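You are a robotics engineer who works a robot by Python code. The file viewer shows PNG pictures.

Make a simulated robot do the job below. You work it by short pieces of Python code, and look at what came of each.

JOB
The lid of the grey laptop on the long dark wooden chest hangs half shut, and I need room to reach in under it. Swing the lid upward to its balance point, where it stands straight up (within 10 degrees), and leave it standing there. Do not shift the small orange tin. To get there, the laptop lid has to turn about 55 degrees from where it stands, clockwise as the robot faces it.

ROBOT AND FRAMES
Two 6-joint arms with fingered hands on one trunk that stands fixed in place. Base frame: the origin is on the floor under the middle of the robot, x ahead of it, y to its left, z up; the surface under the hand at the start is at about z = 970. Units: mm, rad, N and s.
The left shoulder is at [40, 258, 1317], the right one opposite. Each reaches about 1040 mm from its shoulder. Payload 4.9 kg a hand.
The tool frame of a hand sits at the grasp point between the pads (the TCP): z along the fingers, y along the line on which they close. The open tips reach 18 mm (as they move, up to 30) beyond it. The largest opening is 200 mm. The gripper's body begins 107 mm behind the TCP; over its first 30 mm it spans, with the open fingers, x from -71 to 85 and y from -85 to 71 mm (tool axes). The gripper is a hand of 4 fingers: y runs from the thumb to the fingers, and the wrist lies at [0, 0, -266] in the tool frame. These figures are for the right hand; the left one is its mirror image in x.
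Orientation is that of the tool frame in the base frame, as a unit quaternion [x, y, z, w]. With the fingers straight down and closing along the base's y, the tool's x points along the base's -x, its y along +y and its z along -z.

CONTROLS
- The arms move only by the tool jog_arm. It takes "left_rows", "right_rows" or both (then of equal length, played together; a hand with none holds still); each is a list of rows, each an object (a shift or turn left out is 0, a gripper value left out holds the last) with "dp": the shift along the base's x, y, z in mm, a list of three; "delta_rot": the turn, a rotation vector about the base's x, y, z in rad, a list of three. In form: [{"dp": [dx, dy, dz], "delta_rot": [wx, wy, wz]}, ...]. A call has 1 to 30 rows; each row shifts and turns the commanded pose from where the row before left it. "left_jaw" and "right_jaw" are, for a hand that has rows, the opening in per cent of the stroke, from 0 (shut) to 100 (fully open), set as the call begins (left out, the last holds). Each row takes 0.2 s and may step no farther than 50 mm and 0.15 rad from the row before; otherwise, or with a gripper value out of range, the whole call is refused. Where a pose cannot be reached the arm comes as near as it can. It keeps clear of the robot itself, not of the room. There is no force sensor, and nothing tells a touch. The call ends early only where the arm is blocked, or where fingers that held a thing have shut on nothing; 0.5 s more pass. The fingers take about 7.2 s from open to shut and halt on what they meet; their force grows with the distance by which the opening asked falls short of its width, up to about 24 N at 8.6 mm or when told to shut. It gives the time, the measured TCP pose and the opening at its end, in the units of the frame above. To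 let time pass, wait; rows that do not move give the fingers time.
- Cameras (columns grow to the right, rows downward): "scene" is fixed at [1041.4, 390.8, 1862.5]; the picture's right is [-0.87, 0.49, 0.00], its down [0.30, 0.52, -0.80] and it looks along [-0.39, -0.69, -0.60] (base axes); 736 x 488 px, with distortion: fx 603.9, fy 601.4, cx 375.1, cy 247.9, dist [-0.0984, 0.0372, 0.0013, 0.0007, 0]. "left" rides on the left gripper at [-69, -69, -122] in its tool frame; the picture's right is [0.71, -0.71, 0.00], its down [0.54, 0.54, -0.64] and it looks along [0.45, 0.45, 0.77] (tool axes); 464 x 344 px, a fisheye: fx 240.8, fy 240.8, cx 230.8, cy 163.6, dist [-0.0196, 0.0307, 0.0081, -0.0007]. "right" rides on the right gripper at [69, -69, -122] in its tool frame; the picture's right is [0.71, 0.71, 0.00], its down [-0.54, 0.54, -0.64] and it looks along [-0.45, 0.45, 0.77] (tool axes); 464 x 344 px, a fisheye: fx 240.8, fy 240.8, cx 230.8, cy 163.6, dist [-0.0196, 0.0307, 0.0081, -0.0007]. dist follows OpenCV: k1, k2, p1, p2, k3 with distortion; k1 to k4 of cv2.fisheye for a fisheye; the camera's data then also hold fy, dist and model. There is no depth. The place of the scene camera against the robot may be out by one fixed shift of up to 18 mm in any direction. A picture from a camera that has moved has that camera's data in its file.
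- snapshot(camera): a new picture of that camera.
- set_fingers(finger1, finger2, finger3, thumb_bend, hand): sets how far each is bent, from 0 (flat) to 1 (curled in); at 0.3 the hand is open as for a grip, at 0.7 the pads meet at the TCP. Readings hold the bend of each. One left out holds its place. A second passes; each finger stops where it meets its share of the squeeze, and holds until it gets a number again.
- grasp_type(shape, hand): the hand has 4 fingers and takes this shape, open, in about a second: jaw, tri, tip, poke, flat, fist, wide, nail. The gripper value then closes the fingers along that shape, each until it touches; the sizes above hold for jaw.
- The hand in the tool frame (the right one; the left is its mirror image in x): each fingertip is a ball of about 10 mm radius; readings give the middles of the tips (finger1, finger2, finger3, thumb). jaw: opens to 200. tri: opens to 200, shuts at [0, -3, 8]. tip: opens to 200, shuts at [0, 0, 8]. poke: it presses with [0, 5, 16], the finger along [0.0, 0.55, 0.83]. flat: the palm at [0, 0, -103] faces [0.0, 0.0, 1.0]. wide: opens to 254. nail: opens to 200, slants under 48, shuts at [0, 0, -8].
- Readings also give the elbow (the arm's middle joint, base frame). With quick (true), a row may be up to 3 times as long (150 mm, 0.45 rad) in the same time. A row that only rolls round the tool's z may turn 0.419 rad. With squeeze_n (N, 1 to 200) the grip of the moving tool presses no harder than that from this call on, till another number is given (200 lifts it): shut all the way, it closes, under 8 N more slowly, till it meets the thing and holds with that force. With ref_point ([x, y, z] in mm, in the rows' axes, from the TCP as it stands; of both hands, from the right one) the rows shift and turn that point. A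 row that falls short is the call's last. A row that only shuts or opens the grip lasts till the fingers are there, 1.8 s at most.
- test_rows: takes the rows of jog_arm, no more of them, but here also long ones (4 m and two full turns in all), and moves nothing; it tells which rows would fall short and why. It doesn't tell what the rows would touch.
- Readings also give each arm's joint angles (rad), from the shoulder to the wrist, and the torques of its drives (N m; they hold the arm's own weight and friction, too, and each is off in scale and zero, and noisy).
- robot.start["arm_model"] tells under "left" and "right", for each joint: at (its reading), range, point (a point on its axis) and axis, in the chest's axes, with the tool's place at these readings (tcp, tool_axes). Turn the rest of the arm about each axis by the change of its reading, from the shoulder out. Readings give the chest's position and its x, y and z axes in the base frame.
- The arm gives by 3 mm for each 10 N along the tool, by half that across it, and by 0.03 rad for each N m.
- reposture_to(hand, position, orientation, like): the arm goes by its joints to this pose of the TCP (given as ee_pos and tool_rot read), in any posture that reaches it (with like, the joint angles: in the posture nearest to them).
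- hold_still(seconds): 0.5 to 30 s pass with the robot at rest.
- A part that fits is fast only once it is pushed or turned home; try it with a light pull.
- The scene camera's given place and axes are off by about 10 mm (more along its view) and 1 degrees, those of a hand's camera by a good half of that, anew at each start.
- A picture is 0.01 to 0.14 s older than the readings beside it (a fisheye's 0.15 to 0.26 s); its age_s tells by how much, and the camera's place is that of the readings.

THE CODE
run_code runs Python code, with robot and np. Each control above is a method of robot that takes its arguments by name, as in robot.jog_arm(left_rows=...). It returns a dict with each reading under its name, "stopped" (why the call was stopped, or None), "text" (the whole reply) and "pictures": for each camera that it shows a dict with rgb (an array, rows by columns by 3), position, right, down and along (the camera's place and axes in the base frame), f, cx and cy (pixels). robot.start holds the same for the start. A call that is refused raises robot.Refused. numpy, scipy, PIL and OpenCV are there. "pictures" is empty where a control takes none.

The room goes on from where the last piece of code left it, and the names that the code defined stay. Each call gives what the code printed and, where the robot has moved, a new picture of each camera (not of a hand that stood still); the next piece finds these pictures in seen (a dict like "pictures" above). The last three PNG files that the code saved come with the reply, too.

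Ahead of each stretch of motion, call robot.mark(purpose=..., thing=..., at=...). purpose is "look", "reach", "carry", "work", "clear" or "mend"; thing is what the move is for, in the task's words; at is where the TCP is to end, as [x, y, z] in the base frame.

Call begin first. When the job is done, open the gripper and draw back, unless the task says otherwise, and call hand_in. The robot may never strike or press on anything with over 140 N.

Request:
begin()

```text
The code runs in /workdir/runs/start0.
time_s: 0.0
left_ee_pos: [328.8, 362.9, 1351.6]
left_tool_rot: [0.0, 1.0, 0.0, 0.001]
left_grip_width: 199.8
left_shape: jaw
left_bend: [0.3, 0.3, 0.3, 0.3]
left_fingertips: [[-109.9, -0.4, 8.2], [0.0, 110.4, 8.4], [110.2, -0.2, 7.8], [0.2, -109.9, 8.2]]
left_joint angles: [0.422, 2.545, 0.0, 2.136, -1.115, 1.829, -1.84]
left_joint torques: [5.34, 8.57, 0.0, -13.01, 0.0, -0.08, -0.02]
left_elbow: [-56.7, 467.6, 1613.9]
right_ee_pos: [459.5, -522.2, 1350.1]
right_tool_rot: [0.181, 0.984, 0.0, 0.001]
right_grip_width: 199.8
right_shape: jaw
right_bend: [0.3, 0.3, 0.3, 0.3]
right_fingertips: [[108.6, -0.4, 7.7], [-0.5, 108.7, 8.3], [-108.6, -0.9, 7.9], [-0.5, -109.6, 7.7]]
right_joint angles: [0.045, 2.388, 0.0, 1.621, -1.374, 1.922, 1.349]
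right_joint torques: [12.3, 17.96, -0.79, -8.38, 0.11, 0.08, -0.29]
right_elbow: [60.4, -514.4, 1588.5]
chest position: [-0.1, -0.1, 1317.3]
chest axes: [[1.0, 0.0, 0.0], [0.0, 1.0, 0.0], [0.0, 0.0, 1.0]]
at 0 s; pictures: scene, right, left
```

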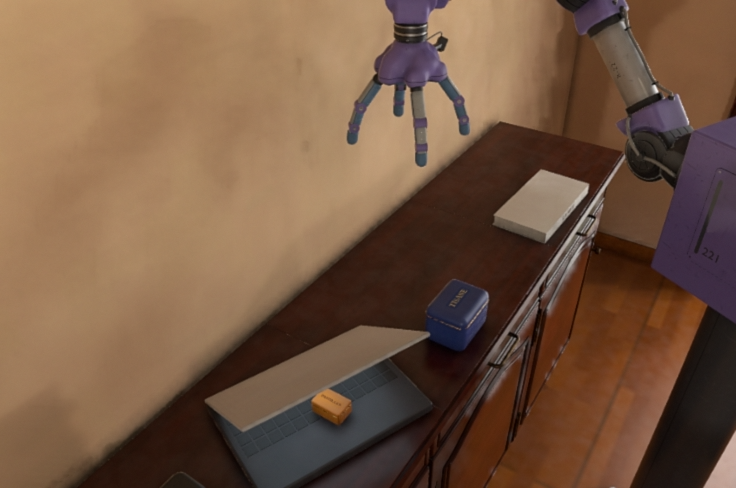

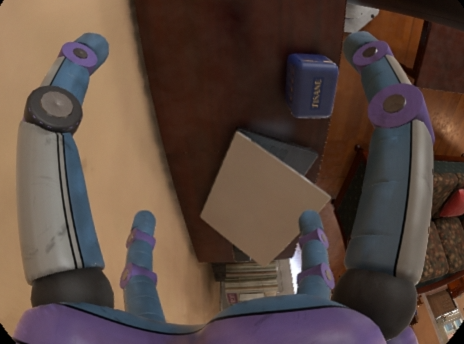

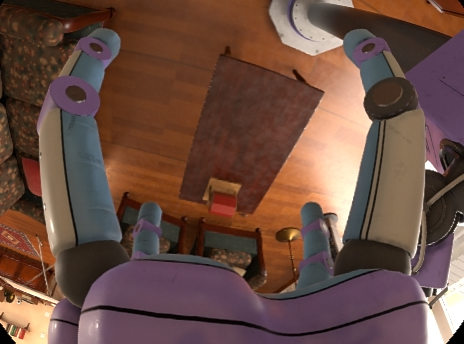

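```python
import cv2
from PIL import Image
S=robot.start
print(S.keys())
for k,p in S['pictures'].items():
    print(k,{a:b for a,b in p.items() if a!='rgb'})
print(S['arm_model'])
def crop(p,box,s,name):
    im=Image.fromarray(p['rgb']).crop(box)
    im=im.resize((im.width*s,im.height*s),Image.BICUBIC); im.save(name)
crop(S['pictures']['scene'],(180,260,520,488),4,'a.png')
crop(S['pictures']['right'],(170,30,370,290),5,'b.png')
```

```text
dict_keys(['stopped', 'text', 'time_s', 'left_ee_pos', 'left_tool_rot', 'left_grip_width', 'left_shape', 'left_bend', 'left_fingertips', 'left_joint angles', 'left_joint torques', 'left_elbow', 'right_ee_pos', 'right_tool_rot', 'right_grip_width', 'right_shape', 'right_bend', 'right_fingertips', 'right_joint angles', 'right_joint torques', 'right_elbow', 'chest position', 'chest axes', 'pictures', 'arm_model'])
scene {'position': array([1041.4,  390.8, 1862.5]), 'right': array([-0.8694,  0.4941,  0.    ]), 'down': array([ 0.2982,  0.5247, -0.7974]), 'along': array([-0.394 , -0.6932, -0.6035]), 'f': 603.9, 'cx': 375.1, 'cy': 247.9, 'fy': 601.4, 'dist': array([-0.0984,  0.0372,  0.0013,  0.0007,  0.    ]), 'model': 'radial', 'age_s': 0.109}
right {'position': array([ 369.5, -561.9, 1471.8]), 'right': array([-0.4081,  0.913 ,  0.0016]), 'down': array([0.6988, 0.3112, 0.6441]), 'along': array([ 0.5875,  0.264 , -0.7649]), 'f': 240.8, 'cx': 230.8, 'cy': 163.6, 'fy': 240.8, 'dist': array([-0.0196,  0.0307,  0.0081, -0.0007]), 'model': 'fisheye', 'age_s': 0.203}
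left {'position': array([ 398.4,  295.6, 1473.7]), 'right': array([-0.7063, -0.708 ,  0.0016]), 'down': array([-0.5416,  0.5419,  0.6427]), 'along': array([-0.4558,  0.4531, -0.7661]), 'f': 240.8, 'cx': 230.8, 'cy': 163.6, 'fy': 240.8, 'dist': array([-0.0196,  0.0307,  0.0081, -0.0007]), 'model': 'fisheye', 'age_s': 0.25}
{'left': {'at': [0.42254, 2.54504, 0.0, 2.13663, -1.11527, 1.82945, -1.84045], 'range': [[-1.15192, 2.96706], [-0.40143, 2.56563], [0.0, 0.0], [0.03491, 2.51327], [-2.86234, 2.86234], [-2.86234, 2.86234], [-3.00197, 3.00197]], 'point': [[40.0, 181.6, 0.0], [40.0, 258.1, 0.0], [2.0, 321.0, 84.5], [-56.7, 467.7, 295.0], [71.1, 444.9, 315.6], [328.6, 363.4, 299.8], [328.6, 363.4, 244.8]], 'axis': [[0.0, -1.0, 0.0], [0.912, 0.0, 0.4101], [0.0, 0.0, 0.0], [0.2304, 0.8273, -0.5124], [-0.9518, 0.3012, 0.0583], [-0.2307, 0.8346, 0.5002], [0.0, 0.0, 1.0]], 'slides': [False, False, False, False, False, False, False], 'tcp': [328.6, 363.4, 34.1], 'tool_axes': [[-1.0, -0.0001, 0.0], [-0.0001, 1.0, 0.0], [0.0, 0.0, -1.0]]}, 'right': {'at': [0.04451, 2.38726, 0.0, 1.62211, -1.37427, 1.92108, 1.34896], 'range': [[-1.15192, 2.96706], [-0.40143, 2.56563], [0.0, 0.0], [0.03491, 2.51327], [-2.86234, 2.86234], [-2.86234, 2.86234], [-3.00197, 3.00197]], 'point': [[40.0, -181.7, 0.0], [40.0, -258.1, 0.0], [36.4, -334.8, 81.5], [60.6, -513.7, 273.1], [188.5, -531.6, 297.9], [458.8, -522.1, 299.8], [458.8, -522.1, 244.8]], 'axis': [[0.0, -1.0, 0.0], [-0.999, 0.0, -0.0445], [0.0, 0.0, 0.0], [-0.0305, 0.7287, 0.6842], [0.9994, 0.0351, 0.0071], [0.4787, 0.7216, -0.5001], [0.0, 0.0001, -1.0]], 'slides': [False, False, False, False, False, False, False], 'tcp': [458.8, -522.1, 34.1], 'tool_axes': [[-0.9345, 0.3559, 0.0001], [0.3559, 0.9345, 0.0], [0.0, 0.0001, -1.0]]}}
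at 0 s; pictures: a.png, b.png
```

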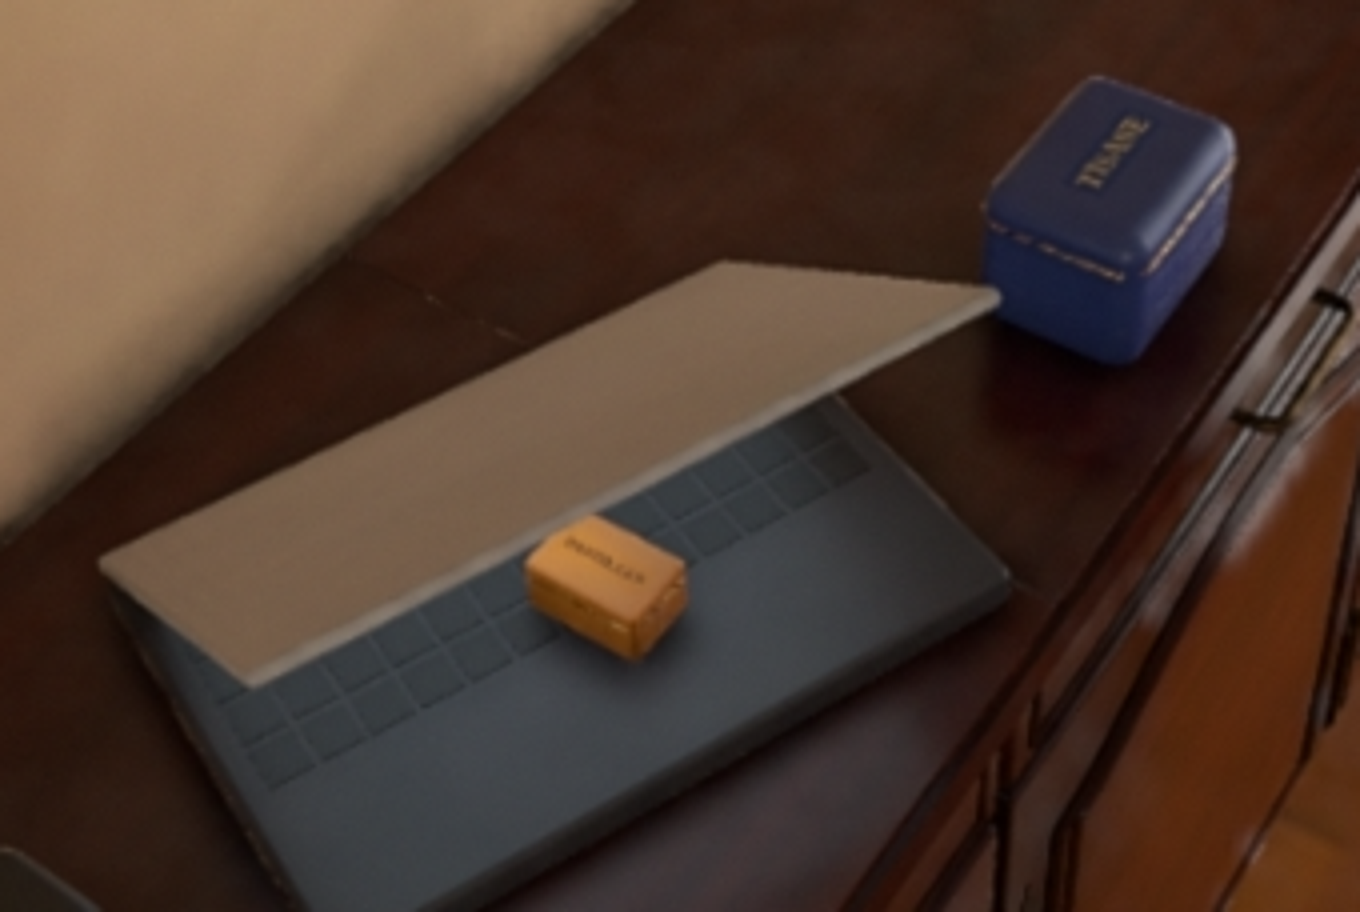

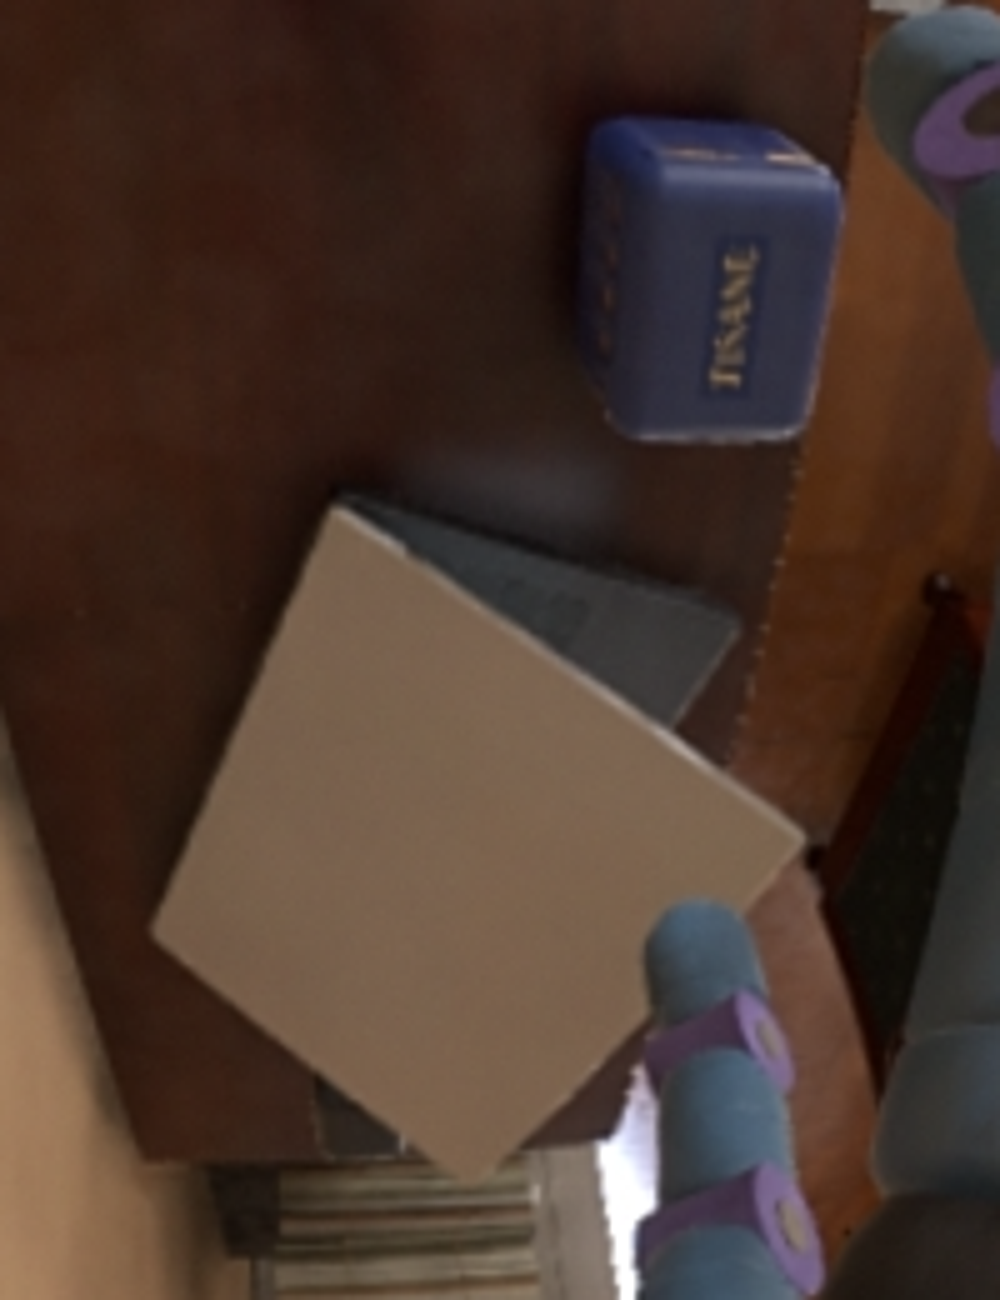

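```python
from scipy.spatial.transform import Rotation as R
from scipy.optimize import least_squares
np.set_printoptions(precision=3,suppress=True)
def K(p): return np.array([[p['f'],0,p['cx']],[0,p['fy'],p['cy']],[0,0,1.]])
def Rc(p): return np.array([p['right'],p['down'],p['along']],float)
def ray(p,uv):
    a=np.array([[uv]],float)
    if p['model']=='fisheye': n=cv2.fisheye.undistortPoints(a,K(p),np.array(p['dist'],float))[0,0]
    else: n=cv2.undistortPoints(a,K(p),np.array(p['dist'],float))[0,0]
    d=Rc(p).T@np.array([n[0],n[1],1]); return np.array(p['position'],float),d/np.linalg.norm(d)
def proj(p,X):
    X=np.atleast_2d(np.array(X,float)); c=(X-p['position'])@Rc(p).T
    if p['model']=='fisheye':
        r=np.hypot(c[:,0],c[:,1]); th=np.arctan2(r,c[:,2]); k=p['dist']
        td=th*(1+k[0]*th**2+k[1]*th**4+k[2]*th**6+k[3]*th**8)
        return np.stack([p['cx']+p['f']*td*c[:,0]/r,p['cy']+p['fy']*td*c[:,1]/r],1)
    return cv2.projectPoints(c,np.zeros(3),np.zeros(3),K(p),np.array(p['dist'],float))[0][:,0]
def tri(obs):
    A=np.zeros((3,3));b=np.zeros(3);rs=[ray(p,uv) for p,uv in obs]
    for o,d in rs:
        M=np.eye(3)-np.outer(d,d);A+=M;b+=M@o
    X=np.linalg.solve(A,b)
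    return X,[float(np.linalg.norm(np.cross(X-o,d))) for o,d in rs]
def onz(p,uv,z):
    o,d=ray(p,uv);return o+d*(z-o[2])/d[2]
sc=S['pictures']['scene'];rc=S['pictures']['right']
s_=lambda x,y:(180+x/4-.5,260+y/4-.5)
r_=lambda x,y:(170+x/5-.5,30+y/5-.5)
pts={'h0':(s_(722,261),r_(337,506)),'h1':(s_(99,563),r_(151,933)),'t0':(s_(997,289),r_(804,839)),'t1':(s_(247,677),r_(472,1190)),'b0':(s_(1014,578),r_(741,624))}
for k,(a,b) in pts.items(): print(k,tri([(sc,a),(rc,b)]))
for uv in [(500,122),(622,152),(410,465),(100,463),(250,335)]: print(uv,onz(sc,uv,970))
# fingertips check
Rt=R.from_quat(S['right_tool_rot']);tips=Rt.apply(S['right_fingertips'])+S['right_ee_pos']
print(tips,proj(sc,tips))
crop(sc,(320,0,500,180),6,'a.png')
```

```text
h0 (array([ 633.385, -414.906,  984.056]), [12.706839706361007, 12.70683970636079])
h1 (array([ 975.752, -387.525,  984.197]), [15.812164930979463, 15.812164930979549])
t0 (array([ 615.607, -198.62 , 1138.932]), [11.231586269088615, 11.231586269088572])
t1 (array([ 957.33 , -172.165, 1140.497]), [13.645792431106996, 13.645792431106905])
b0 (array([ 614.258, -175.405,  971.639]), [14.34182190425994, 14.341821904259854])
(500, 122) [ -268.213 -1047.41    970.   ]
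(622, 152) [-473.735 -688.367  970.   ]
(410, 465) [706.314 -80.866 970.   ]
(100, 463) [1165.11  -337.551  970.   ]
(250, 335) [ 831.402 -501.901  970.   ]
[[ 357.881 -483.932 1342.186]
 [ 498.664 -420.796 1341.84 ]
 [ 560.687 -561.689 1342.413]
 [ 420.982 -624.807 1342.361]] [[456.865 123.422]
 [414.215 153.098]
 [347.892 130.409]
 [392.991 104.426]]
at 0 s; pictures: a.png
```

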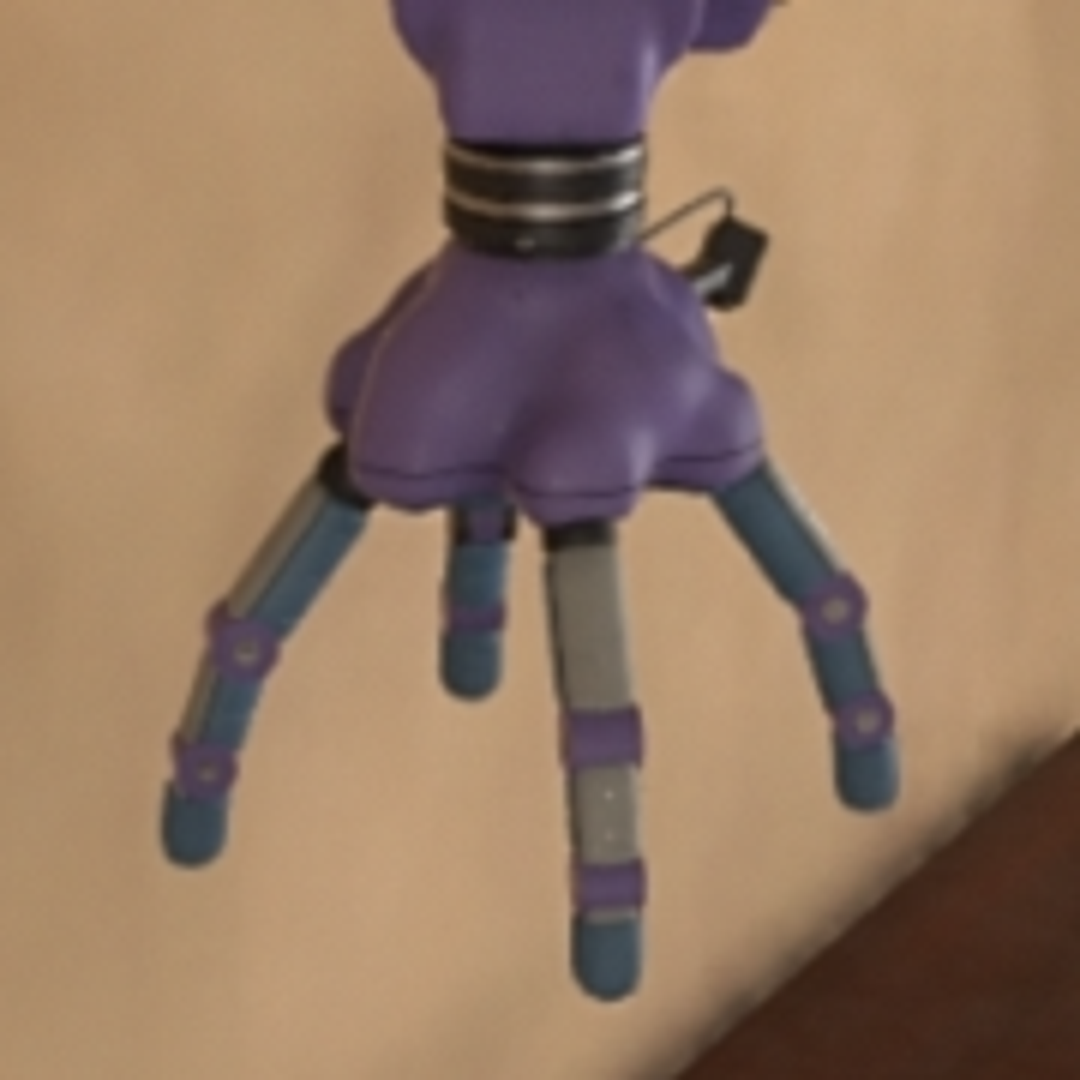

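```python
print(proj(rc,tips))
def cropg(p,box,s,name,g=1.0,pts=None,lines=None):
    a=(255*(p['rgb']/255.)**g).astype(np.uint8)
    im=Image.fromarray(a).crop(box)
    im=np.array(im.resize((im.width*s,im.height*s),Image.BICUBIC))
    f=lambda u:(int(round((u[0]+.5-box[0])*s)),int(round((u[1]+.5-box[1])*s)))
    if pts is not None:
        for u in proj(p,pts): cv2.circle(im,f(u),4,(255,0,0),1)
    if lines is not None:
        for A,B in lines:
            us=proj(p,np.linspace(A,B,20))
            for i in range(19): cv2.line(im,f(us[i]),f(us[i+1]),(0,255,0),1)
    Image.fromarray(im).save(name)
cropg(rc,(0,0,464,344),3,'a.png',0.7,tips)
cropg(sc,(0,0,736,488),2,'b.png',0.6)
```

```text
[[362.347  46.611]
 [311.852 217.484]
 [147.228 217.499]
 [ 94.761  47.76 ]]
at 0 s; pictures: a.png, b.png
```

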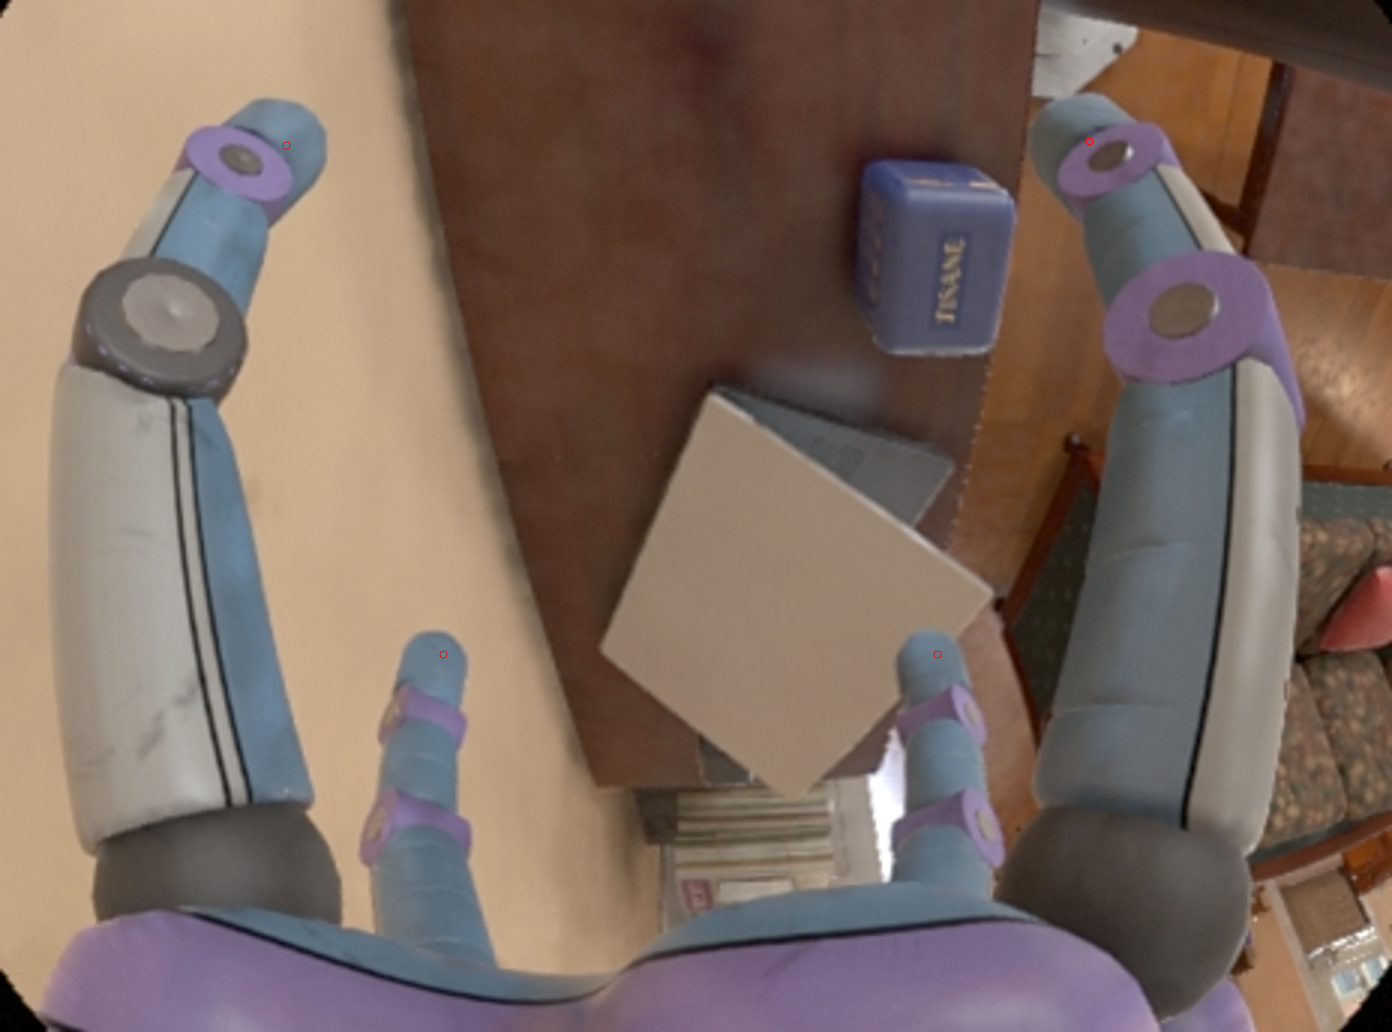

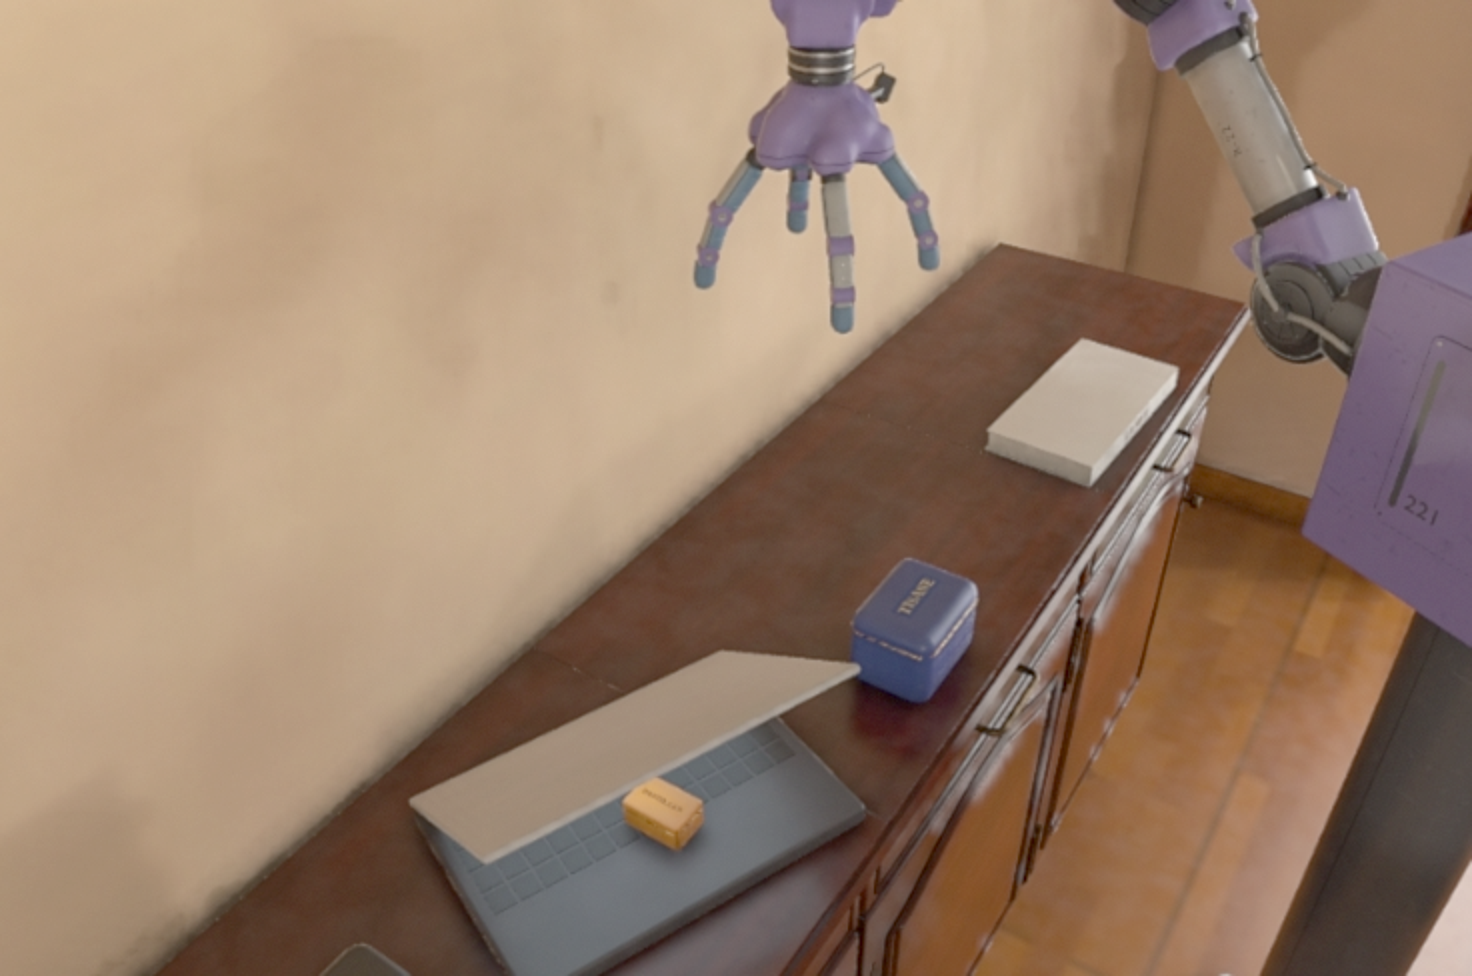

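```python
def adj(p,v):
    # v: shift (camera axes) and rotvec (camera axes)
    q=dict(p);M=Rc(p)
    q['position']=np.array(p['position'],float)+M.T@v[:3]
    M2=R.from_rotvec(v[3:]).as_matrix()@M
    q['right'],q['down'],q['along']=M2
    return q
tip_s=np.array([(866,781),(607,967),(193,836),(470,671)])/6+[319.5,-.5]
tip_r=np.array([(1083,146),(930,662),(434,663),(273,151)])/3-.5
def lap(m):
    h0=m[:3];yaw,W,L,th=m[3:7]
    u=np.array([np.cos(yaw),np.sin(yaw),0]);v=np.array([-np.sin(yaw),np.cos(yaw),0]);z=np.array([0,0,1.])
    d=v*np.cos(th)+z*np.sin(th)
    return np.array([h0,h0+W*u,h0+L*d,h0+W*u+L*d,h0+m[7]*v+m[8]*z])
os_=np.array([pts[k][0] for k in pts]);or_=np.array([pts[k][1] for k in pts])
def res(x):
    a=adj(sc,x[:6]);b=adj(rc,x[6:12]);P=lap(x[12:])
    return np.concatenate([x[:3]/12,x[3:6]/.012,x[6:9]/4,x[9:12]/.007,
      ((proj(a,tips)-tip_s)/.7).ravel(),((proj(b,tips)-tip_r)/1.5).ravel(),
      ((proj(a,P)-os_)/.5).ravel(),((proj(b,P)-or_)/.5).ravel()])
x0=np.r_[np.zeros(12),633,-415,984,.08,343,266,.62,240,-10]
sol=least_squares(res,x0,x_scale='jac');x=sol.x
print(x[:6],x[6:12],x[12:],np.degrees(x[18]));print(sol.fun)
print(np.sqrt(np.diag(np.linalg.inv(sol.jac.T@sol.jac))))
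print(lap(x[12:]))
A=adj(sc,x[:6]);B=adj(rc,x[6:12])
for uv in [(500,122),(622,152),(410,465),(78,487),(262,326)]: print(uv,onz(A,uv,970))
for uv in [(405/3,0),(596/3,786/3),(880/3,775/3),(1040/3,0)]: print(uv,onz(B,uv,970))
print('blue',tri([(A,s_(1112,152)),(B,r_(733,318))]))
print('tin',onz(A,s_(606,565),1015),onz(A,s_(636,662),988))
```

```text
[-7.181 -6.076 24.69  -0.011  0.005 -0.014] [ 0.98  -1.254  0.907 -0.004 -0.007  0.   ] [ 629.641 -424.856 1000.905    0.085  336.929  258.08     0.615  233.164
  -13.968] 35.229476834212996
[-0.598 -0.506  2.058 -0.956  0.395 -1.165  0.245 -0.314  0.227 -0.532
 -1.061  0.004 -0.747  0.061  0.063  0.001  1.037 -0.559 -0.244 -0.018
 -0.169  0.283 -0.071 -0.204  0.049 -0.433  0.135  0.035  0.622  0.569
 -0.017 -0.249 -0.297  0.053  0.161  0.181 -0.563 -0.233 -0.733 -0.079
  0.111  0.61   0.072  0.732 -0.391 -0.435  1.254 -0.873]
[4.996 5.227 7.053 0.005 0.004 0.004 1.08  0.843 0.888 0.004 0.005 0.004
 1.622 2.17  2.588 0.004 2.132 1.844 0.006 1.749 1.913]
[[ 629.641 -424.856 1000.905]
 [ 965.347 -396.175 1000.905]
 [ 611.696 -214.809 1149.779]
 [ 947.402 -186.128 1149.779]
 [ 609.793 -192.538  986.937]]
(500, 122) [ -283.108 -1089.642   970.   ]
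(622, 152) [-475.504 -718.167  970.   ]
(410, 465) [ 706.134 -115.923  970.   ]
(78, 487) [1204.137 -349.991  970.   ]
(262, 326) [ 795.108 -556.291  970.   ]
(135.0, 0) [ 438.505 -735.323  970.   ]
(198.66666666666666, 262.0) [1339.667 -278.17   970.   ]
(293.3333333333333, 258.3333333333333) [1147.174  110.078  970.   ]
(346.6666666666667, 0) [ 254.935 -348.762  970.   ]
blue (array([ 454.334, -340.489, 1059.804]), [0.3457259715773338, 0.3457259715773028])
tin [ 772.549 -270.201 1015.   ] [ 776.825 -236.325  988.   ]
at 0 s; pictures: none, as the robot has not moved
```

```python
AM=S['arm_model']['right'];CH=np.array(S['chest position'])
def fk(q):
    Rr=np.eye(3);t=np.zeros(3);P=[]
    for i in range(7):
        ax=np.array(AM['axis'][i]);pt=np.array(AM['point'][i])
        P.append(Rr@pt+t+CH)
        if np.linalg.norm(ax)<.5: continue
        Ri=R.from_rotvec(ax/np.linalg.norm(ax)*(q[i]-AM['at'][i])).as_matrix()
        t=t+Rr@(pt-Ri@pt);Rr=Rr@Ri
    return Rr@AM['tcp']+t+CH,R.from_matrix(Rr@np.array(AM['tool_axes']).T),np.array(P)
def ik(p,r,q0):
    def f(q):
        a,b,_=fk(q);return np.r_[a-p,300*(b*r.inv()).as_rotvec(),q[2],.01*(q-q0)]
    s=least_squares(f,q0);return s.x,np.linalg.norm(s.fun[:6])
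m=x[12:].copy();Z=np.array([0,0,1.])
def frame(m,th):
    yaw=m[3];u=np.array([np.cos(yaw),np.sin(yaw),0]);v=np.array([-np.sin(yaw),np.cos(yaw),0])
    return u,v*np.cos(th)+Z*np.sin(th),v*np.sin(th)-Z*np.cos(th)
def gpose(m,th,a,back=0,ins=25):
    u,d0,n0=frame(m,m[6]);H=m[:3]+3.5*n0
    u,d,n=frame(m,th)
    z=np.cos(a)*u-np.sin(a)*d
    r=R.from_matrix(np.array([np.cross(n,z),n,z]).T)
    return H+ins*u+(m[5]-ins)*d-(8+back)*z,r
p0=np.array(S['right_ee_pos']);r0=R.from_quat(S['right_tool_rot'])
for a in (35,45,60):
    print('a',a);a=np.radians(a);q=np.array(S['right_joint angles'])
    p1,r1=gpose(m,m[6],a,90)
    for t in np.linspace(0,1,11)[1:]:
        q,e=ik(p0+t*(p1-p0),R.from_rotvec(t*(r1*r0.inv()).as_rotvec())*r0,q)
        if round(t*10)%2==0: print(' ',q,round(e,1),fk(q)[2][3].round())
    for th in np.radians([35,50,65,80,90]):
        p,r=gpose(m,th,a);q,e=ik(p,r,q);print(p.round(),q,round(e,1),fk(q)[2][3].round(),fk(q)[2][5].round())
```

```text
a 35
  [ 0.096  2.536 -0.     1.94  -1.277  1.472  1.613] 0.0 [  43. -471. 1626.]
  [ 0.075  2.879 -0.     2.19  -1.12   0.943  1.862] 0.0 [  46. -355. 1679.]
  [ 0.034  3.557  0.     2.364 -0.426  0.28   1.764] 0.0 [  61. -108. 1660.]
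  [ 0.115  4.712 -0.     2.409  1.635  0.86  -0.034] 21.6 [  72.  115. 1321.]
  [-0.19   4.713 -0.     2.358  2.558  0.554 -0.697] 66.3 [  72.  115. 1311.]
[ 631. -227. 1134.] [-0.463  4.2   -0.     2.225  3.728  0.497 -2.138] 0.0 [ 151.   67. 1466.] [ 404. -121. 1222.]
[ 635. -269. 1180.] [-0.371  3.678  0.     2.297  3.413  0.599 -2.197] 0.0 [ 187.  -68. 1605.] [ 410. -190. 1297.]
[ 639. -321. 1213.] [-0.274  3.014 -0.     2.289  3.435  0.581 -2.649] 0.0 [ 171. -306. 1665.] [ 417. -276. 1352.]
[ 644. -380. 1232.] [-0.139  2.371 -0.     2.205  3.86   0.527 -3.418] 0.0 [ 109. -518. 1578.] [ 425. -372. 1382.]
[ 648. -421. 1236.] [-0.008  1.958 -0.     2.113  4.191  0.65  -4.019] 0.0 [  74. -604. 1458.] [ 431. -440. 1388.]
a 45
  [ 0.06   2.582  0.     1.908 -1.232  1.486  1.592] 0.0 [  54. -456. 1635.]
  [ 0.023  2.962 -0.     2.123 -1.001  0.992  1.778] 0.0 [  64. -325. 1685.]
  [-0.007  3.593 -0.     2.259 -0.333  0.476  1.62 ] 0.0 [  75.  -95. 1653.]
  [ 0.155  4.712 -0.     2.279  1.241  0.908  0.312] 12.1 [  72.  115. 1322.]
  [-0.057  4.712 -0.     2.135  1.344  0.519  0.462] 62.1 [  73.  115. 1315.]
[ 632. -226. 1135.] [ 0.042  5.205 -0.     2.124  1.626  0.828  0.386] 0.0 [  80.   71. 1142.] [ 432.  -89. 1243.]
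[ 636. -268. 1181.] [0.37  5.681 0.    2.198 1.745 1.693 0.163] 0.0 [ 182.  -47. 1043.] [ 438. -164. 1325.]
[ 640. -321. 1214.] [0.587 6.279 0.    2.19  1.919 2.473 0.14 ] 0.0 [ 274. -257. 1025.] [ 446. -258. 1385.]
[ 645. -380. 1233.] [ 0.647  6.838 -0.     2.103  2.732  2.418  0.728] 0.0 [ 257. -455. 1084.] [ 455. -363. 1418.]
[ 649. -421. 1237.] [ 0.608  7.147 -0.     2.006  3.367  2.044  1.159] 0.0 [ 205. -542. 1137.] [ 462. -437. 1425.]
a 60
  [ 0.007  2.638 -0.     1.858 -1.179  1.517  1.559] 0.0 [  70. -438. 1644.]
  [-0.058  3.04  -0.     2.014 -0.9    1.108  1.679] 0.0 [  94. -296. 1686.]
  [-0.104  3.569 -0.     2.087 -0.44   0.773  1.605] 0.0 [ 108. -104. 1652.]
  [-0.073  4.197 -0.     2.074  0.278  0.694  1.185] 0.0 [  86.   67. 1498.]
  [ 0.003  4.712 -0.     1.924  0.628  0.878  0.959] 18.5 [  73.  115. 1317.]
[ 634. -225. 1136.] [ 0.263  5.375 -0.     1.925  1.212  1.324  0.52 ] 0.0 [ 131.   36. 1104.] [ 485.  -49. 1268.]
[ 637. -267. 1182.] [ 0.546  5.717 -0.     2.002  1.371  2.018  0.112] 0.0 [ 231.  -58. 1065.] [ 492. -131. 1358.]
[ 642. -320. 1216.] [ 0.751  6.177  0.     1.995  1.061  3.142 -0.561] 2.2 [ 317. -219. 1068.] [ 501. -233. 1422.]
[ 647. -380. 1234.] [ 0.786  6.71   0.     1.934  1.967  3.142 -0.042] 24.8 [ 303. -413. 1100.] [ 503. -367. 1443.]
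[ 650. -421. 1238.] [ 0.855  6.87   0.     1.801  2.122  3.287 -0.049] 0.0 [ 296. -465. 1138.] [ 518. -432. 1468.]
at 0 s; pictures: none, as the robot has not moved
```

```python
# finger joints in the tool frame
for nm,a,b in [('pip',(835,608),(1183,310)),('dip',(866,719),(1110,155))]:
    o,d=ray(A,np.array(a)/6+[319.5,-.5]);o=r0.inv().apply(o-p0);d=r0.inv().apply(d)
    print(nm,o+d*(11-o[1])/d[1])
    o,d=ray(B,np.array(b)/3-.5);o=r0.inv().apply(o-p0);d=r0.inv().apply(d)
    print(nm,o+d*(-11-o[1])/d[1])
print('blue top',[onz(B,r_(*c),1058).round() for c in [(650,175),(840,185),(805,440),(620,440)]])
def hpose(m,th,zdir,rad=70,ins=25,Rr=228,gap=0,back=0,phi=0):
    u,d0,n0=frame(m,m[6]);H=m[:3]+3.5*n0
    u,d,n=frame(m,th)
    z=np.array(zdir,float);z/=np.linalg.norm(z)
    y=n-z*(n@z);y/=np.linalg.norm(y)
    r=R.from_matrix(np.array([np.cross(y,z),y,z]).T)*R.from_rotvec([0,0,phi])
    tip=H+ins*u+Rr*d+(13.5+gap)*n-back*z
    return tip-r.apply([0,rad,16]),r
za=np.array([.92,.385,-.08]);zb=np.array([.96,-.15,-.2])
q=np.array(S['right_joint angles'])
p1,r1=hpose(m,m[6],za,gap=14,back=55)
for t in np.linspace(0,1,41)[1:]:
    q,e=ik(p0+t*(p1-p0),R.from_rotvec(t*(r1*r0.inv()).as_rotvec())*r0,q)
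    if round(t*40)%4==0: print(' ',q,round(e,1),fk(q)[2][3].round(),fk(q)[2][5].round())
for t in np.linspace(0,1,6):
    p,r=hpose(m,m[6]+t*(np.pi/2-m[6]),za+t*(zb-za));q,e=ik(p,r,q);print(p.round(),q,round(e,1),fk(q)[2][3].round(),fk(q)[2][5].round())
```

```text
pip [ 91.718  11.    -58.179]
pip [ 91.049 -11.    -57.167]
dip [104.457  11.    -19.647]
dip [103.92  -11.    -19.663]
blue top [array([ 422., -399., 1058.]), array([ 388., -333., 1058.]), array([ 485., -280., 1058.]), array([ 522., -352., 1058.])]
  [ 0.142  2.347  0.     1.807 -1.387  1.685  1.463] 0.0 [  35. -525. 1581.] [ 432. -481. 1594.]
  [ 0.23   2.272 -0.     1.978 -1.483  1.506  1.564] 0.0 [  17. -543. 1559.] [ 404. -446. 1565.]
  [ 0.312  2.126  0.     2.136 -1.696  1.422  1.65 ] 0.0 [  11. -575. 1514.] [ 377. -418. 1530.]
  [ 0.442  1.722  0.     2.278 -2.181  1.669  1.57 ] 0.0 [  45. -627. 1382.] [ 353. -396. 1489.]
  [ 0.41   1.571 -0.     2.372 -2.415  1.658  1.532] 14.2 [  70. -631. 1330.] [ 346. -369. 1450.]
  [ 0.283  1.571 -0.     2.448 -2.553  1.455  1.615] 26.5 [  71. -631. 1327.] [ 340. -346. 1405.]
  [ 0.116  1.571  0.     2.497 -2.767  1.24   1.721] 34.4 [  72. -631. 1321.] [ 336. -333. 1352.]
  [-0.081  1.571  0.     2.5   -3.062  1.003  1.873] 36.0 [  73. -631. 1315.] [ 336. -332. 1293.]
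  [-0.268  1.571 -0.     2.444 -3.448  0.75   2.119] 28.7 [  71. -631. 1309.] [ 342. -348. 1234.]
  [-0.395  1.571  0.     2.349 -3.967  0.545  2.512] 10.1 [  70. -631. 1305.] [ 353. -375. 1187.]
[ 643. -268. 1177.] [-0.051  0.843  0.     2.245 -2.632  0.558  0.722] 0.0 [  60. -537. 1068.] [ 398. -371. 1199.]
[ 644. -305. 1203.] [-0.061  1.087  0.     2.28  -2.917  0.583  1.414] 0.0 [  62. -589. 1142.] [ 391. -381. 1231.]
[ 643. -346. 1221.] [-0.174  1.571  0.     2.3   -3.379  0.643  2.445] 3.2 [  72. -631. 1312.] [ 386. -391. 1256.]
[ 639. -389. 1233.] [-0.124  1.571 -0.     2.299 -3.292  0.799  2.499] 16.8 [  72. -631. 1313.] [ 389. -391. 1274.]
[ 633. -432. 1237.] [-0.093  1.571  0.     2.289 -3.262  0.949  2.588] 27.2 [  72. -631. 1314.] [ 392. -394. 1284.]
[ 628. -474. 1233.] [-0.088  1.571 -0.     2.268 -3.276  1.075  2.714] 34.3 [  73. -631. 1314.] [ 397. -401. 1286.]
at 0 s; pictures: none, as the robot has not moved
```

```python
def tipgoal(m,th,ins=25,Rr=228,gap=0):
    u,d0,n0=frame(m,m[6]);H=m[:3]+3.5*n0
    u,d,n=frame(m,th)
    return H+ins*u+Rr*d+(13.5+gap)*n
TIP=np.array([0,60,17.])
def solveq(tip,n,q0,q2,wz,phi=0):
    def f(q):
        p,r,P=fk(q);nl=r.inv().apply(n)
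        return np.r_[p+r.apply(TIP)-tip,200*(np.arctan2(nl[0],nl[1])-phi),200*(q[1]-q2),P[5][2]-wz,q[2],.01*(q-q0)]
    s=least_squares(f,q0);return s.x,np.linalg.norm(s.fun[:6])
for q2 in (2.2,2.45):
  for wz0 in (1200,1260,1320):
    for qi in ([0,q2,0,2.3,-1.4,.6,1.8],[0,q2,0,2.3,-1.4,-.6,1.8]):
        q=np.array(qi,float);print('q2',q2,'wz',wz0)
        for t in np.linspace(0,1,13):
            th=m[6]+t*(np.pi/2-m[6]);u,d,n=frame(m,th);g=tipgoal(m,th)
            q,e=solveq(g,n,q,q2,wz0+g[2]-1120);p,r,P=fk(q)
            if round(t*12)%6==0: print('  ',q,round(e,1),P[5].round(),'z in u,d,n',np.array([u,d,n])@r.apply(Z))
```

```text
q2 2.2 wz 1200
   [-0.583  2.207  0.     2.13  -1.043 -0.837  0.707] 3.2 [ 425. -411. 1198.] z in u,d,n [0.868 0.338 0.363]
   [-0.55   2.2   -0.     1.676 -1.982 -0.995  2.241] 0.0 [ 520. -553. 1274.] z in u,d,n [0.663 0.173 0.728]
   [-0.644  2.2    0.     1.327 -2.223 -1.271  3.545] 0.0 [ 545. -663. 1306.] z in u,d,n [ 0.587 -0.364  0.723]
q2 2.2 wz 1200
   [-0.583  2.207 -0.     2.13  -1.043 -0.837  0.707] 3.2 [ 425. -411. 1198.] z in u,d,n [0.868 0.338 0.363]
   [-0.55   2.2    0.     1.676 -1.982 -0.995  2.241] 0.0 [ 520. -553. 1274.] z in u,d,n [0.663 0.173 0.728]
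   [-0.644  2.2   -0.     1.327 -2.223 -1.271  3.545] 0.0 [ 545. -663. 1306.] z in u,d,n [ 0.587 -0.364  0.723]
q2 2.2 wz 1260
   [-0.443  2.228  0.     2.144 -1.075 -0.485  0.704] 14.0 [ 436. -405. 1254.] z in u,d,n [0.839 0.201 0.506]
   [-0.171  2.2    0.     2.301  0.516 -0.68   0.063] 0.0 [ 399. -365. 1334.] z in u,d,n [ 0.911 -0.387  0.143]
   [-0.094  2.2    0.     2.276  0.97  -1.036  0.296] 0.0 [ 403. -372. 1366.] z in u,d,n [ 0.798 -0.454 -0.396]
q2 2.2 wz 1260
   [-0.443  2.228 -0.     2.144 -1.075 -0.485  0.704] 14.0 [ 436. -405. 1254.] z in u,d,n [0.839 0.201 0.506]
   [-0.378  2.2    0.     1.787 -2.531 -0.579  2.879] 0.0 [ 507. -517. 1334.] z in u,d,n [ 0.693 -0.145  0.706]
   [-0.477  2.2   -0.     1.424 -2.676 -1.074  3.955] 0.0 [ 540. -633. 1366.] z in u,d,n [ 0.554 -0.586  0.591]
q2 2.2 wz 1320
   [-0.341  2.269 -0.     2.136 -1.22  -0.226  0.872] 36.8 [ 444. -402. 1302.] z in u,d,n [0.793 0.087 0.603]
   [-0.162  2.223  0.     2.03  -1.221  0.29   1.389] 12.4 [ 461. -438. 1387.] z in u,d,n [ 0.753 -0.454  0.476]
   [-0.246  2.2    0.     1.649 -0.666  0.808  0.943] 0.0 [ 513. -561. 1426.] z in u,d,n [ 0.581 -0.758  0.298]
q2 2.2 wz 1320
   [-0.341  2.269  0.     2.135 -4.478  0.226  3.903] 36.8 [ 444. -402. 1302.] z in u,d,n [0.793 0.088 0.603]
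   [-0.162  2.223 -0.     2.03  -4.219 -0.29   4.678] 12.4 [ 461. -438. 1387.] z in u,d,n [ 0.753 -0.454  0.475]
   [-0.246  2.2    0.     1.649 -3.386 -0.808  4.506] 0.0 [ 513. -561. 1426.] z in u,d,n [ 0.581 -0.758  0.298]
q2 2.45 wz 1200
   [-0.802  2.45  -0.     1.691 -1.561 -1.367  1.366] 0.0 [ 538. -487. 1199.] z in u,d,n [0.503 0.653 0.566]
   [-0.833  2.45  -0.     1.323 -1.664 -1.686  2.231] 0.0 [ 602. -579. 1274.] z in u,d,n [0.375 0.305 0.875]
   [-1.06   2.45  -0.     0.821 -1.781 -2.04   4.375] 0.0 [ 636. -684. 1306.] z in u,d,n [ 0.226 -0.447  0.866]
q2 2.45 wz 1200
   [-0.802  2.45  -0.     1.691 -1.561 -1.367  1.366] 0.0 [ 538. -487. 1199.] z in u,d,n [0.503 0.653 0.566]
   [-0.833  2.45   0.     1.323 -1.664 -1.686  2.231] 0.0 [ 602. -579. 1274.] z in u,d,n [0.375 0.305 0.875]
   [-1.06   2.45   0.     0.821 -1.781 -2.04   4.375] 0.0 [ 636. -684. 1306.] z in u,d,n [ 0.226 -0.447  0.866]
q2 2.45 wz 1260
   [-0.624  2.45   0.     1.826 -1.764 -0.904  1.49 ] 0.0 [ 523. -452. 1259.] z in u,d,n [0.594 0.418 0.688]
   [-0.667  2.45  -0.     1.435 -2.16  -1.217  3.006] 0.0 [ 591. -551. 1334.] z in u,d,n [ 0.449 -0.08   0.89 ]
   [-0.876  2.45  -0.     0.96  -2.177 -1.808  4.461] 0.0 [ 629. -659. 1366.] z in u,d,n [ 0.209 -0.644  0.736]
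q2 2.45 wz 1260
   [-0.624  2.45  -0.     1.826 -1.764 -0.904  1.49 ] 0.0 [ 523. -452. 1259.] z in u,d,n [0.594 0.418 0.688]
   [-0.667  2.45  -0.     1.435 -2.16  -1.217  3.006] 0.0 [ 591. -551. 1334.] z in u,d,n [ 0.449 -0.08   0.89 ]
   [-0.876  2.45   0.     0.96  -2.177 -1.808  4.461] 0.0 [ 629. -659. 1366.] z in u,d,n [ 0.209 -0.644  0.736]
q2 2.45 wz 1320
   [-0.435  2.487 -0.     2.021 -1.674 -0.353  1.547] 15.0 [ 484. -398. 1312.] z in u,d,n [0.718 0.072 0.693]
   [-0.424  2.45   0.     1.68  -2.821 -0.745  3.756] 0.0 [ 548. -489. 1394.] z in u,d,n [ 0.513 -0.444  0.735]
   [-0.64   2.45  -0.     1.187 -2.631 -1.464  4.485] 0.0 [ 606. -611. 1426.] z in u,d,n [ 0.26  -0.813  0.521]
q2 2.45 wz 1320
   [-0.435  2.487  0.     2.021 -1.674 -0.353  1.547] 15.0 [ 484. -398. 1312.] z in u,d,n [0.718 0.072 0.693]
   [-0.424  2.45   0.     1.68  -2.821 -0.745  3.756] 0.0 [ 548. -489. 1394.] z in u,d,n [ 0.513 -0.444  0.735]
   [-0.64   2.45   0.     1.187 -2.631 -1.464  4.485] 0.0 [ 606. -611. 1426.] z in u,d,n [ 0.26  -0.813  0.521]
at 0 s; pictures: none, as the robot has not moved
```

```python
for TIP in (np.array([0,60,17.]),np.array([0,85,15.]),np.array([0,110,8.])):
 for q2 in (2.1,2.35):
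  for wz0 in (1200,1240):
        q=np.array([-.5,q2,0,2.4,0,-.8,0.],float);print(TIP,'q2',q2,'wz',wz0)
        for t in np.linspace(0,1,13):
            th=m[6]+t*(np.pi/2-m[6]);u,d,n=frame(m,th);g=tipgoal(m,th)
            q,e=solveq(g,n,q,q2,wz0+.5*(g[2]-1120));p,r,P=fk(q)
            if round(t*12)%4==0: print('  ',q,round(e,1),P[5].round(),'z in u,d,n',np.array([u,d,n])@r.apply(Z))
```

```text
[ 0. 60. 17.] q2 2.1 wz 1200
   [-0.547  2.123 -0.     2.161 -1.038 -0.772  0.616] 11.8 [ 415. -411. 1199.] z in u,d,n [0.881 0.323 0.346]
   [-0.535  2.1   -0.     1.87  -1.72  -0.878  1.596] 0.0 [ 477. -506. 1227.] z in u,d,n [0.756 0.354 0.551]
   [-0.572  2.1    0.     1.633 -1.888 -1.092  2.293] 0.0 [ 507. -587. 1245.] z in u,d,n [0.709 0.182 0.681]
   [-0.644  2.1   -0.     1.416 -1.986 -1.235  3.025] 0.0 [ 518. -661. 1253.] z in u,d,n [ 0.701 -0.121  0.703]
[ 0. 60. 17.] q2 2.1 wz 1240
   [-0.45   2.13  -0.     2.174 -1.011 -0.538  0.56 ] 16.7 [ 421. -406. 1236.] z in u,d,n [0.866 0.235 0.44 ]
   [-0.433  2.1   -0.     1.907 -1.934 -0.61   1.795] 0.0 [ 478. -494. 1267.] z in u,d,n [0.768 0.197 0.609]
   [-0.479  2.1    0.     1.655 -2.181 -0.893  2.616] 0.0 [ 510. -580. 1285.] z in u,d,n [0.707 0.005 0.707]
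   [-0.553  2.1   -0.     1.433 -2.28  -1.105  3.349] 0.0 [ 521. -655. 1293.] z in u,d,n [ 0.672 -0.295  0.679]
[ 0. 60. 17.] q2 2.35 wz 1200
   [-0.596  2.35   0.     2.263 -0.501 -1.066  0.533] 0.0 [ 395. -361. 1199.] z in u,d,n [0.951 0.169 0.257]
   [-0.494  2.35   0.     2.39   0.013 -1.337  0.714] 0.0 [ 364. -333. 1227.] z in u,d,n [ 0.997 -0.08  -0.003]
   [-0.431  2.35   0.     2.415  0.342 -1.517  0.98 ] 0.0 [ 360. -328. 1245.] z in u,d,n [ 0.949 -0.145 -0.278]
   [-0.417  2.35   0.     2.376  0.593 -1.613  1.271] 0.0 [ 375. -336. 1253.] z in u,d,n [ 0.851 -0.085 -0.517]
[ 0. 60. 17.] q2 2.35 wz 1240
   [-0.498  2.35   0.     2.217 -0.623 -0.727  0.525] 0.0 [ 419. -372. 1239.] z in u,d,n [0.903 0.128 0.411]
   [-0.374  2.35  -0.     2.382  0.098 -1.06   0.541] 0.0 [ 375. -335. 1267.] z in u,d,n [ 0.977 -0.192  0.09 ]
   [-0.309  2.35   0.     2.411  0.443 -1.277  0.759] 0.0 [ 368. -328. 1285.] z in u,d,n [ 0.934 -0.273 -0.231]
   [-0.3    2.35  -0.     2.372  0.696 -1.41   1.009] 0.0 [ 381. -337. 1293.] z in u,d,n [ 0.832 -0.21  -0.513]
[ 0. 85. 15.] q2 2.1 wz 1200
   [-0.544  2.115 -0.     2.164 -0.961 -0.858  0.595] 7.8 [ 414. -411. 1199.] z in u,d,n [0.906 0.33  0.264]
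   [-0.437  2.1   -0.     2.375 -0.108 -1.229  0.497] 0.0 [ 364. -352. 1227.] z in u,d,n [ 0.999 -0.038 -0.035]
   [-0.375  2.1   -0.     2.418  0.268 -1.496  0.756] 0.0 [ 356. -342. 1245.] z in u,d,n [ 0.94  -0.127 -0.316]
   [-0.355  2.1    0.     2.387  0.532 -1.637  1.057] 0.0 [ 367. -349. 1253.] z in u,d,n [ 0.834 -0.08  -0.546]
[ 0. 85. 15.] q2 2.1 wz 1240
   [-0.445  2.123  0.     2.177 -0.914 -0.62   0.512] 12.8 [ 421. -406. 1237.] z in u,d,n [0.9   0.241 0.363]
   [-0.317  2.1    0.     2.365  0.048 -0.992  0.295] 0.0 [ 376. -355. 1267.] z in u,d,n [ 0.987 -0.148  0.06 ]
   [-0.251  2.1   -0.     2.415  0.427 -1.311  0.533] 0.0 [ 364. -343. 1285.] z in u,d,n [ 0.929 -0.252 -0.27 ]
   [-0.235  2.1    0.     2.384  0.679 -1.49   0.81 ] 0.0 [ 373. -350. 1293.] z in u,d,n [ 0.817 -0.2   -0.541]
[ 0. 85. 15.] q2 2.35 wz 1200
   [-0.591  2.35   0.     2.291 -0.381 -1.207  0.527] 0.0 [ 386. -354. 1199.] z in u,d,n [0.977 0.147 0.152]
   [-0.491  2.35  -0.     2.406  0.105 -1.467  0.74 ] 0.0 [ 359. -329. 1227.] z in u,d,n [ 0.991 -0.086 -0.101]
   [-0.428  2.35  -0.     2.429  0.441 -1.635  1.013] 0.0 [ 356. -325. 1245.] z in u,d,n [ 0.919 -0.142 -0.367]
   [-0.414  2.35   0.     2.388  0.701 -1.712  1.302] 0.0 [ 371. -333. 1253.] z in u,d,n [ 0.802 -0.079 -0.592]
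[ 0. 85. 15.] q2 2.35 wz 1240
   [-0.486  2.35  -0.     2.258 -0.433 -0.875  0.454] 0.0 [ 407. -362. 1239.] z in u,d,n [0.95  0.094 0.298]
   [-0.369  2.35  -0.     2.399  0.183 -1.194  0.558] 0.0 [ 370. -331. 1267.] z in u,d,n [ 0.98  -0.197 -0.011]
   [-0.305  2.35   0.     2.425  0.529 -1.399  0.784] 0.0 [ 364. -326. 1285.] z in u,d,n [ 0.909 -0.265 -0.323]
   [-0.295  2.35   0.     2.384  0.791 -1.519  1.036] 0.0 [ 377. -334. 1293.] z in u,d,n [ 0.785 -0.196 -0.588]
[  0. 110.   8.] q2 2.1 wz 1200
   [-0.543  2.112  0.     2.165 -0.889 -0.953  0.589] 6.3 [ 413. -411. 1199.] z in u,d,n [0.925 0.336 0.178]
   [-0.544  2.1    0.     1.839 -1.522 -0.979  1.505] 0.0 [ 482. -517. 1227.] z in u,d,n [0.808 0.414 0.419]
   [-0.581  2.1   -0.     1.611 -1.718 -1.055  2.171] 0.0 [ 509. -595. 1245.] z in u,d,n [0.801 0.219 0.558]
   [-0.653  2.1    0.     1.396 -1.949 -1.081  2.934] 0.0 [ 518. -668. 1253.] z in u,d,n [ 0.803 -0.138  0.58 ]
[  0. 110.   8.] q2 2.1 wz 1240
   [-0.443  2.12  -0.     2.178 -0.833 -0.714  0.49 ] 11.3 [ 420. -406. 1237.] z in u,d,n [0.928 0.247 0.28 ]
   [-0.443  2.1   -0.     1.873 -1.681 -0.682  1.602] 0.0 [ 483. -505. 1267.] z in u,d,n [0.836 0.252 0.487]
   [-0.488  2.1   -0.     1.631 -2.032 -0.801  2.453] 0.0 [ 512. -588. 1285.] z in u,d,n [0.808 0.019 0.589]
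   [-0.563  2.1    0.     1.412 -2.312 -0.936  3.286] 0.0 [ 522. -663. 1293.] z in u,d,n [ 0.762 -0.334  0.554]
[  0. 110.   8.] q2 2.35 wz 1200
   [-0.59   2.35  -0.     2.302 -0.305 -1.329  0.548] 0.0 [ 383. -352. 1199.] z in u,d,n [0.989 0.139 0.056]
   [-0.49   2.35   0.     2.412  0.184 -1.587  0.775] 0.0 [ 357. -328. 1227.] z in u,d,n [ 0.977 -0.087 -0.193]
   [-0.427  2.35   0.     2.434  0.536 -1.746  1.052] 0.0 [ 355. -324. 1245.] z in u,d,n [ 0.882 -0.137 -0.45 ]
   [-0.412  2.35  -0.     2.393  0.806 -1.804  1.337] 0.0 [ 369. -332. 1253.] z in u,d,n [ 0.745 -0.073 -0.663]
[  0. 110.   8.] q2 2.35 wz 1240
   [-0.483  2.35  -0.     2.272 -0.341 -0.998  0.45 ] 0.0 [ 403. -359. 1239.] z in u,d,n [0.976 0.084 0.201]
   [-0.367  2.35  -0.     2.406  0.25  -1.313  0.583] 0.0 [ 368. -329. 1267.] z in u,d,n [ 0.975 -0.198 -0.105]
   [-0.303  2.35  -0.     2.431  0.608 -1.513  0.814] 0.0 [ 362. -324. 1285.] z in u,d,n [ 0.876 -0.256 -0.408]
   [-0.293  2.35  -0.     2.389  0.884 -1.621  1.066] 0.0 [ 376. -333. 1293.] z in u,d,n [ 0.73  -0.181 -0.659]
at 0 s; pictures: none, as the robot has not moved
```

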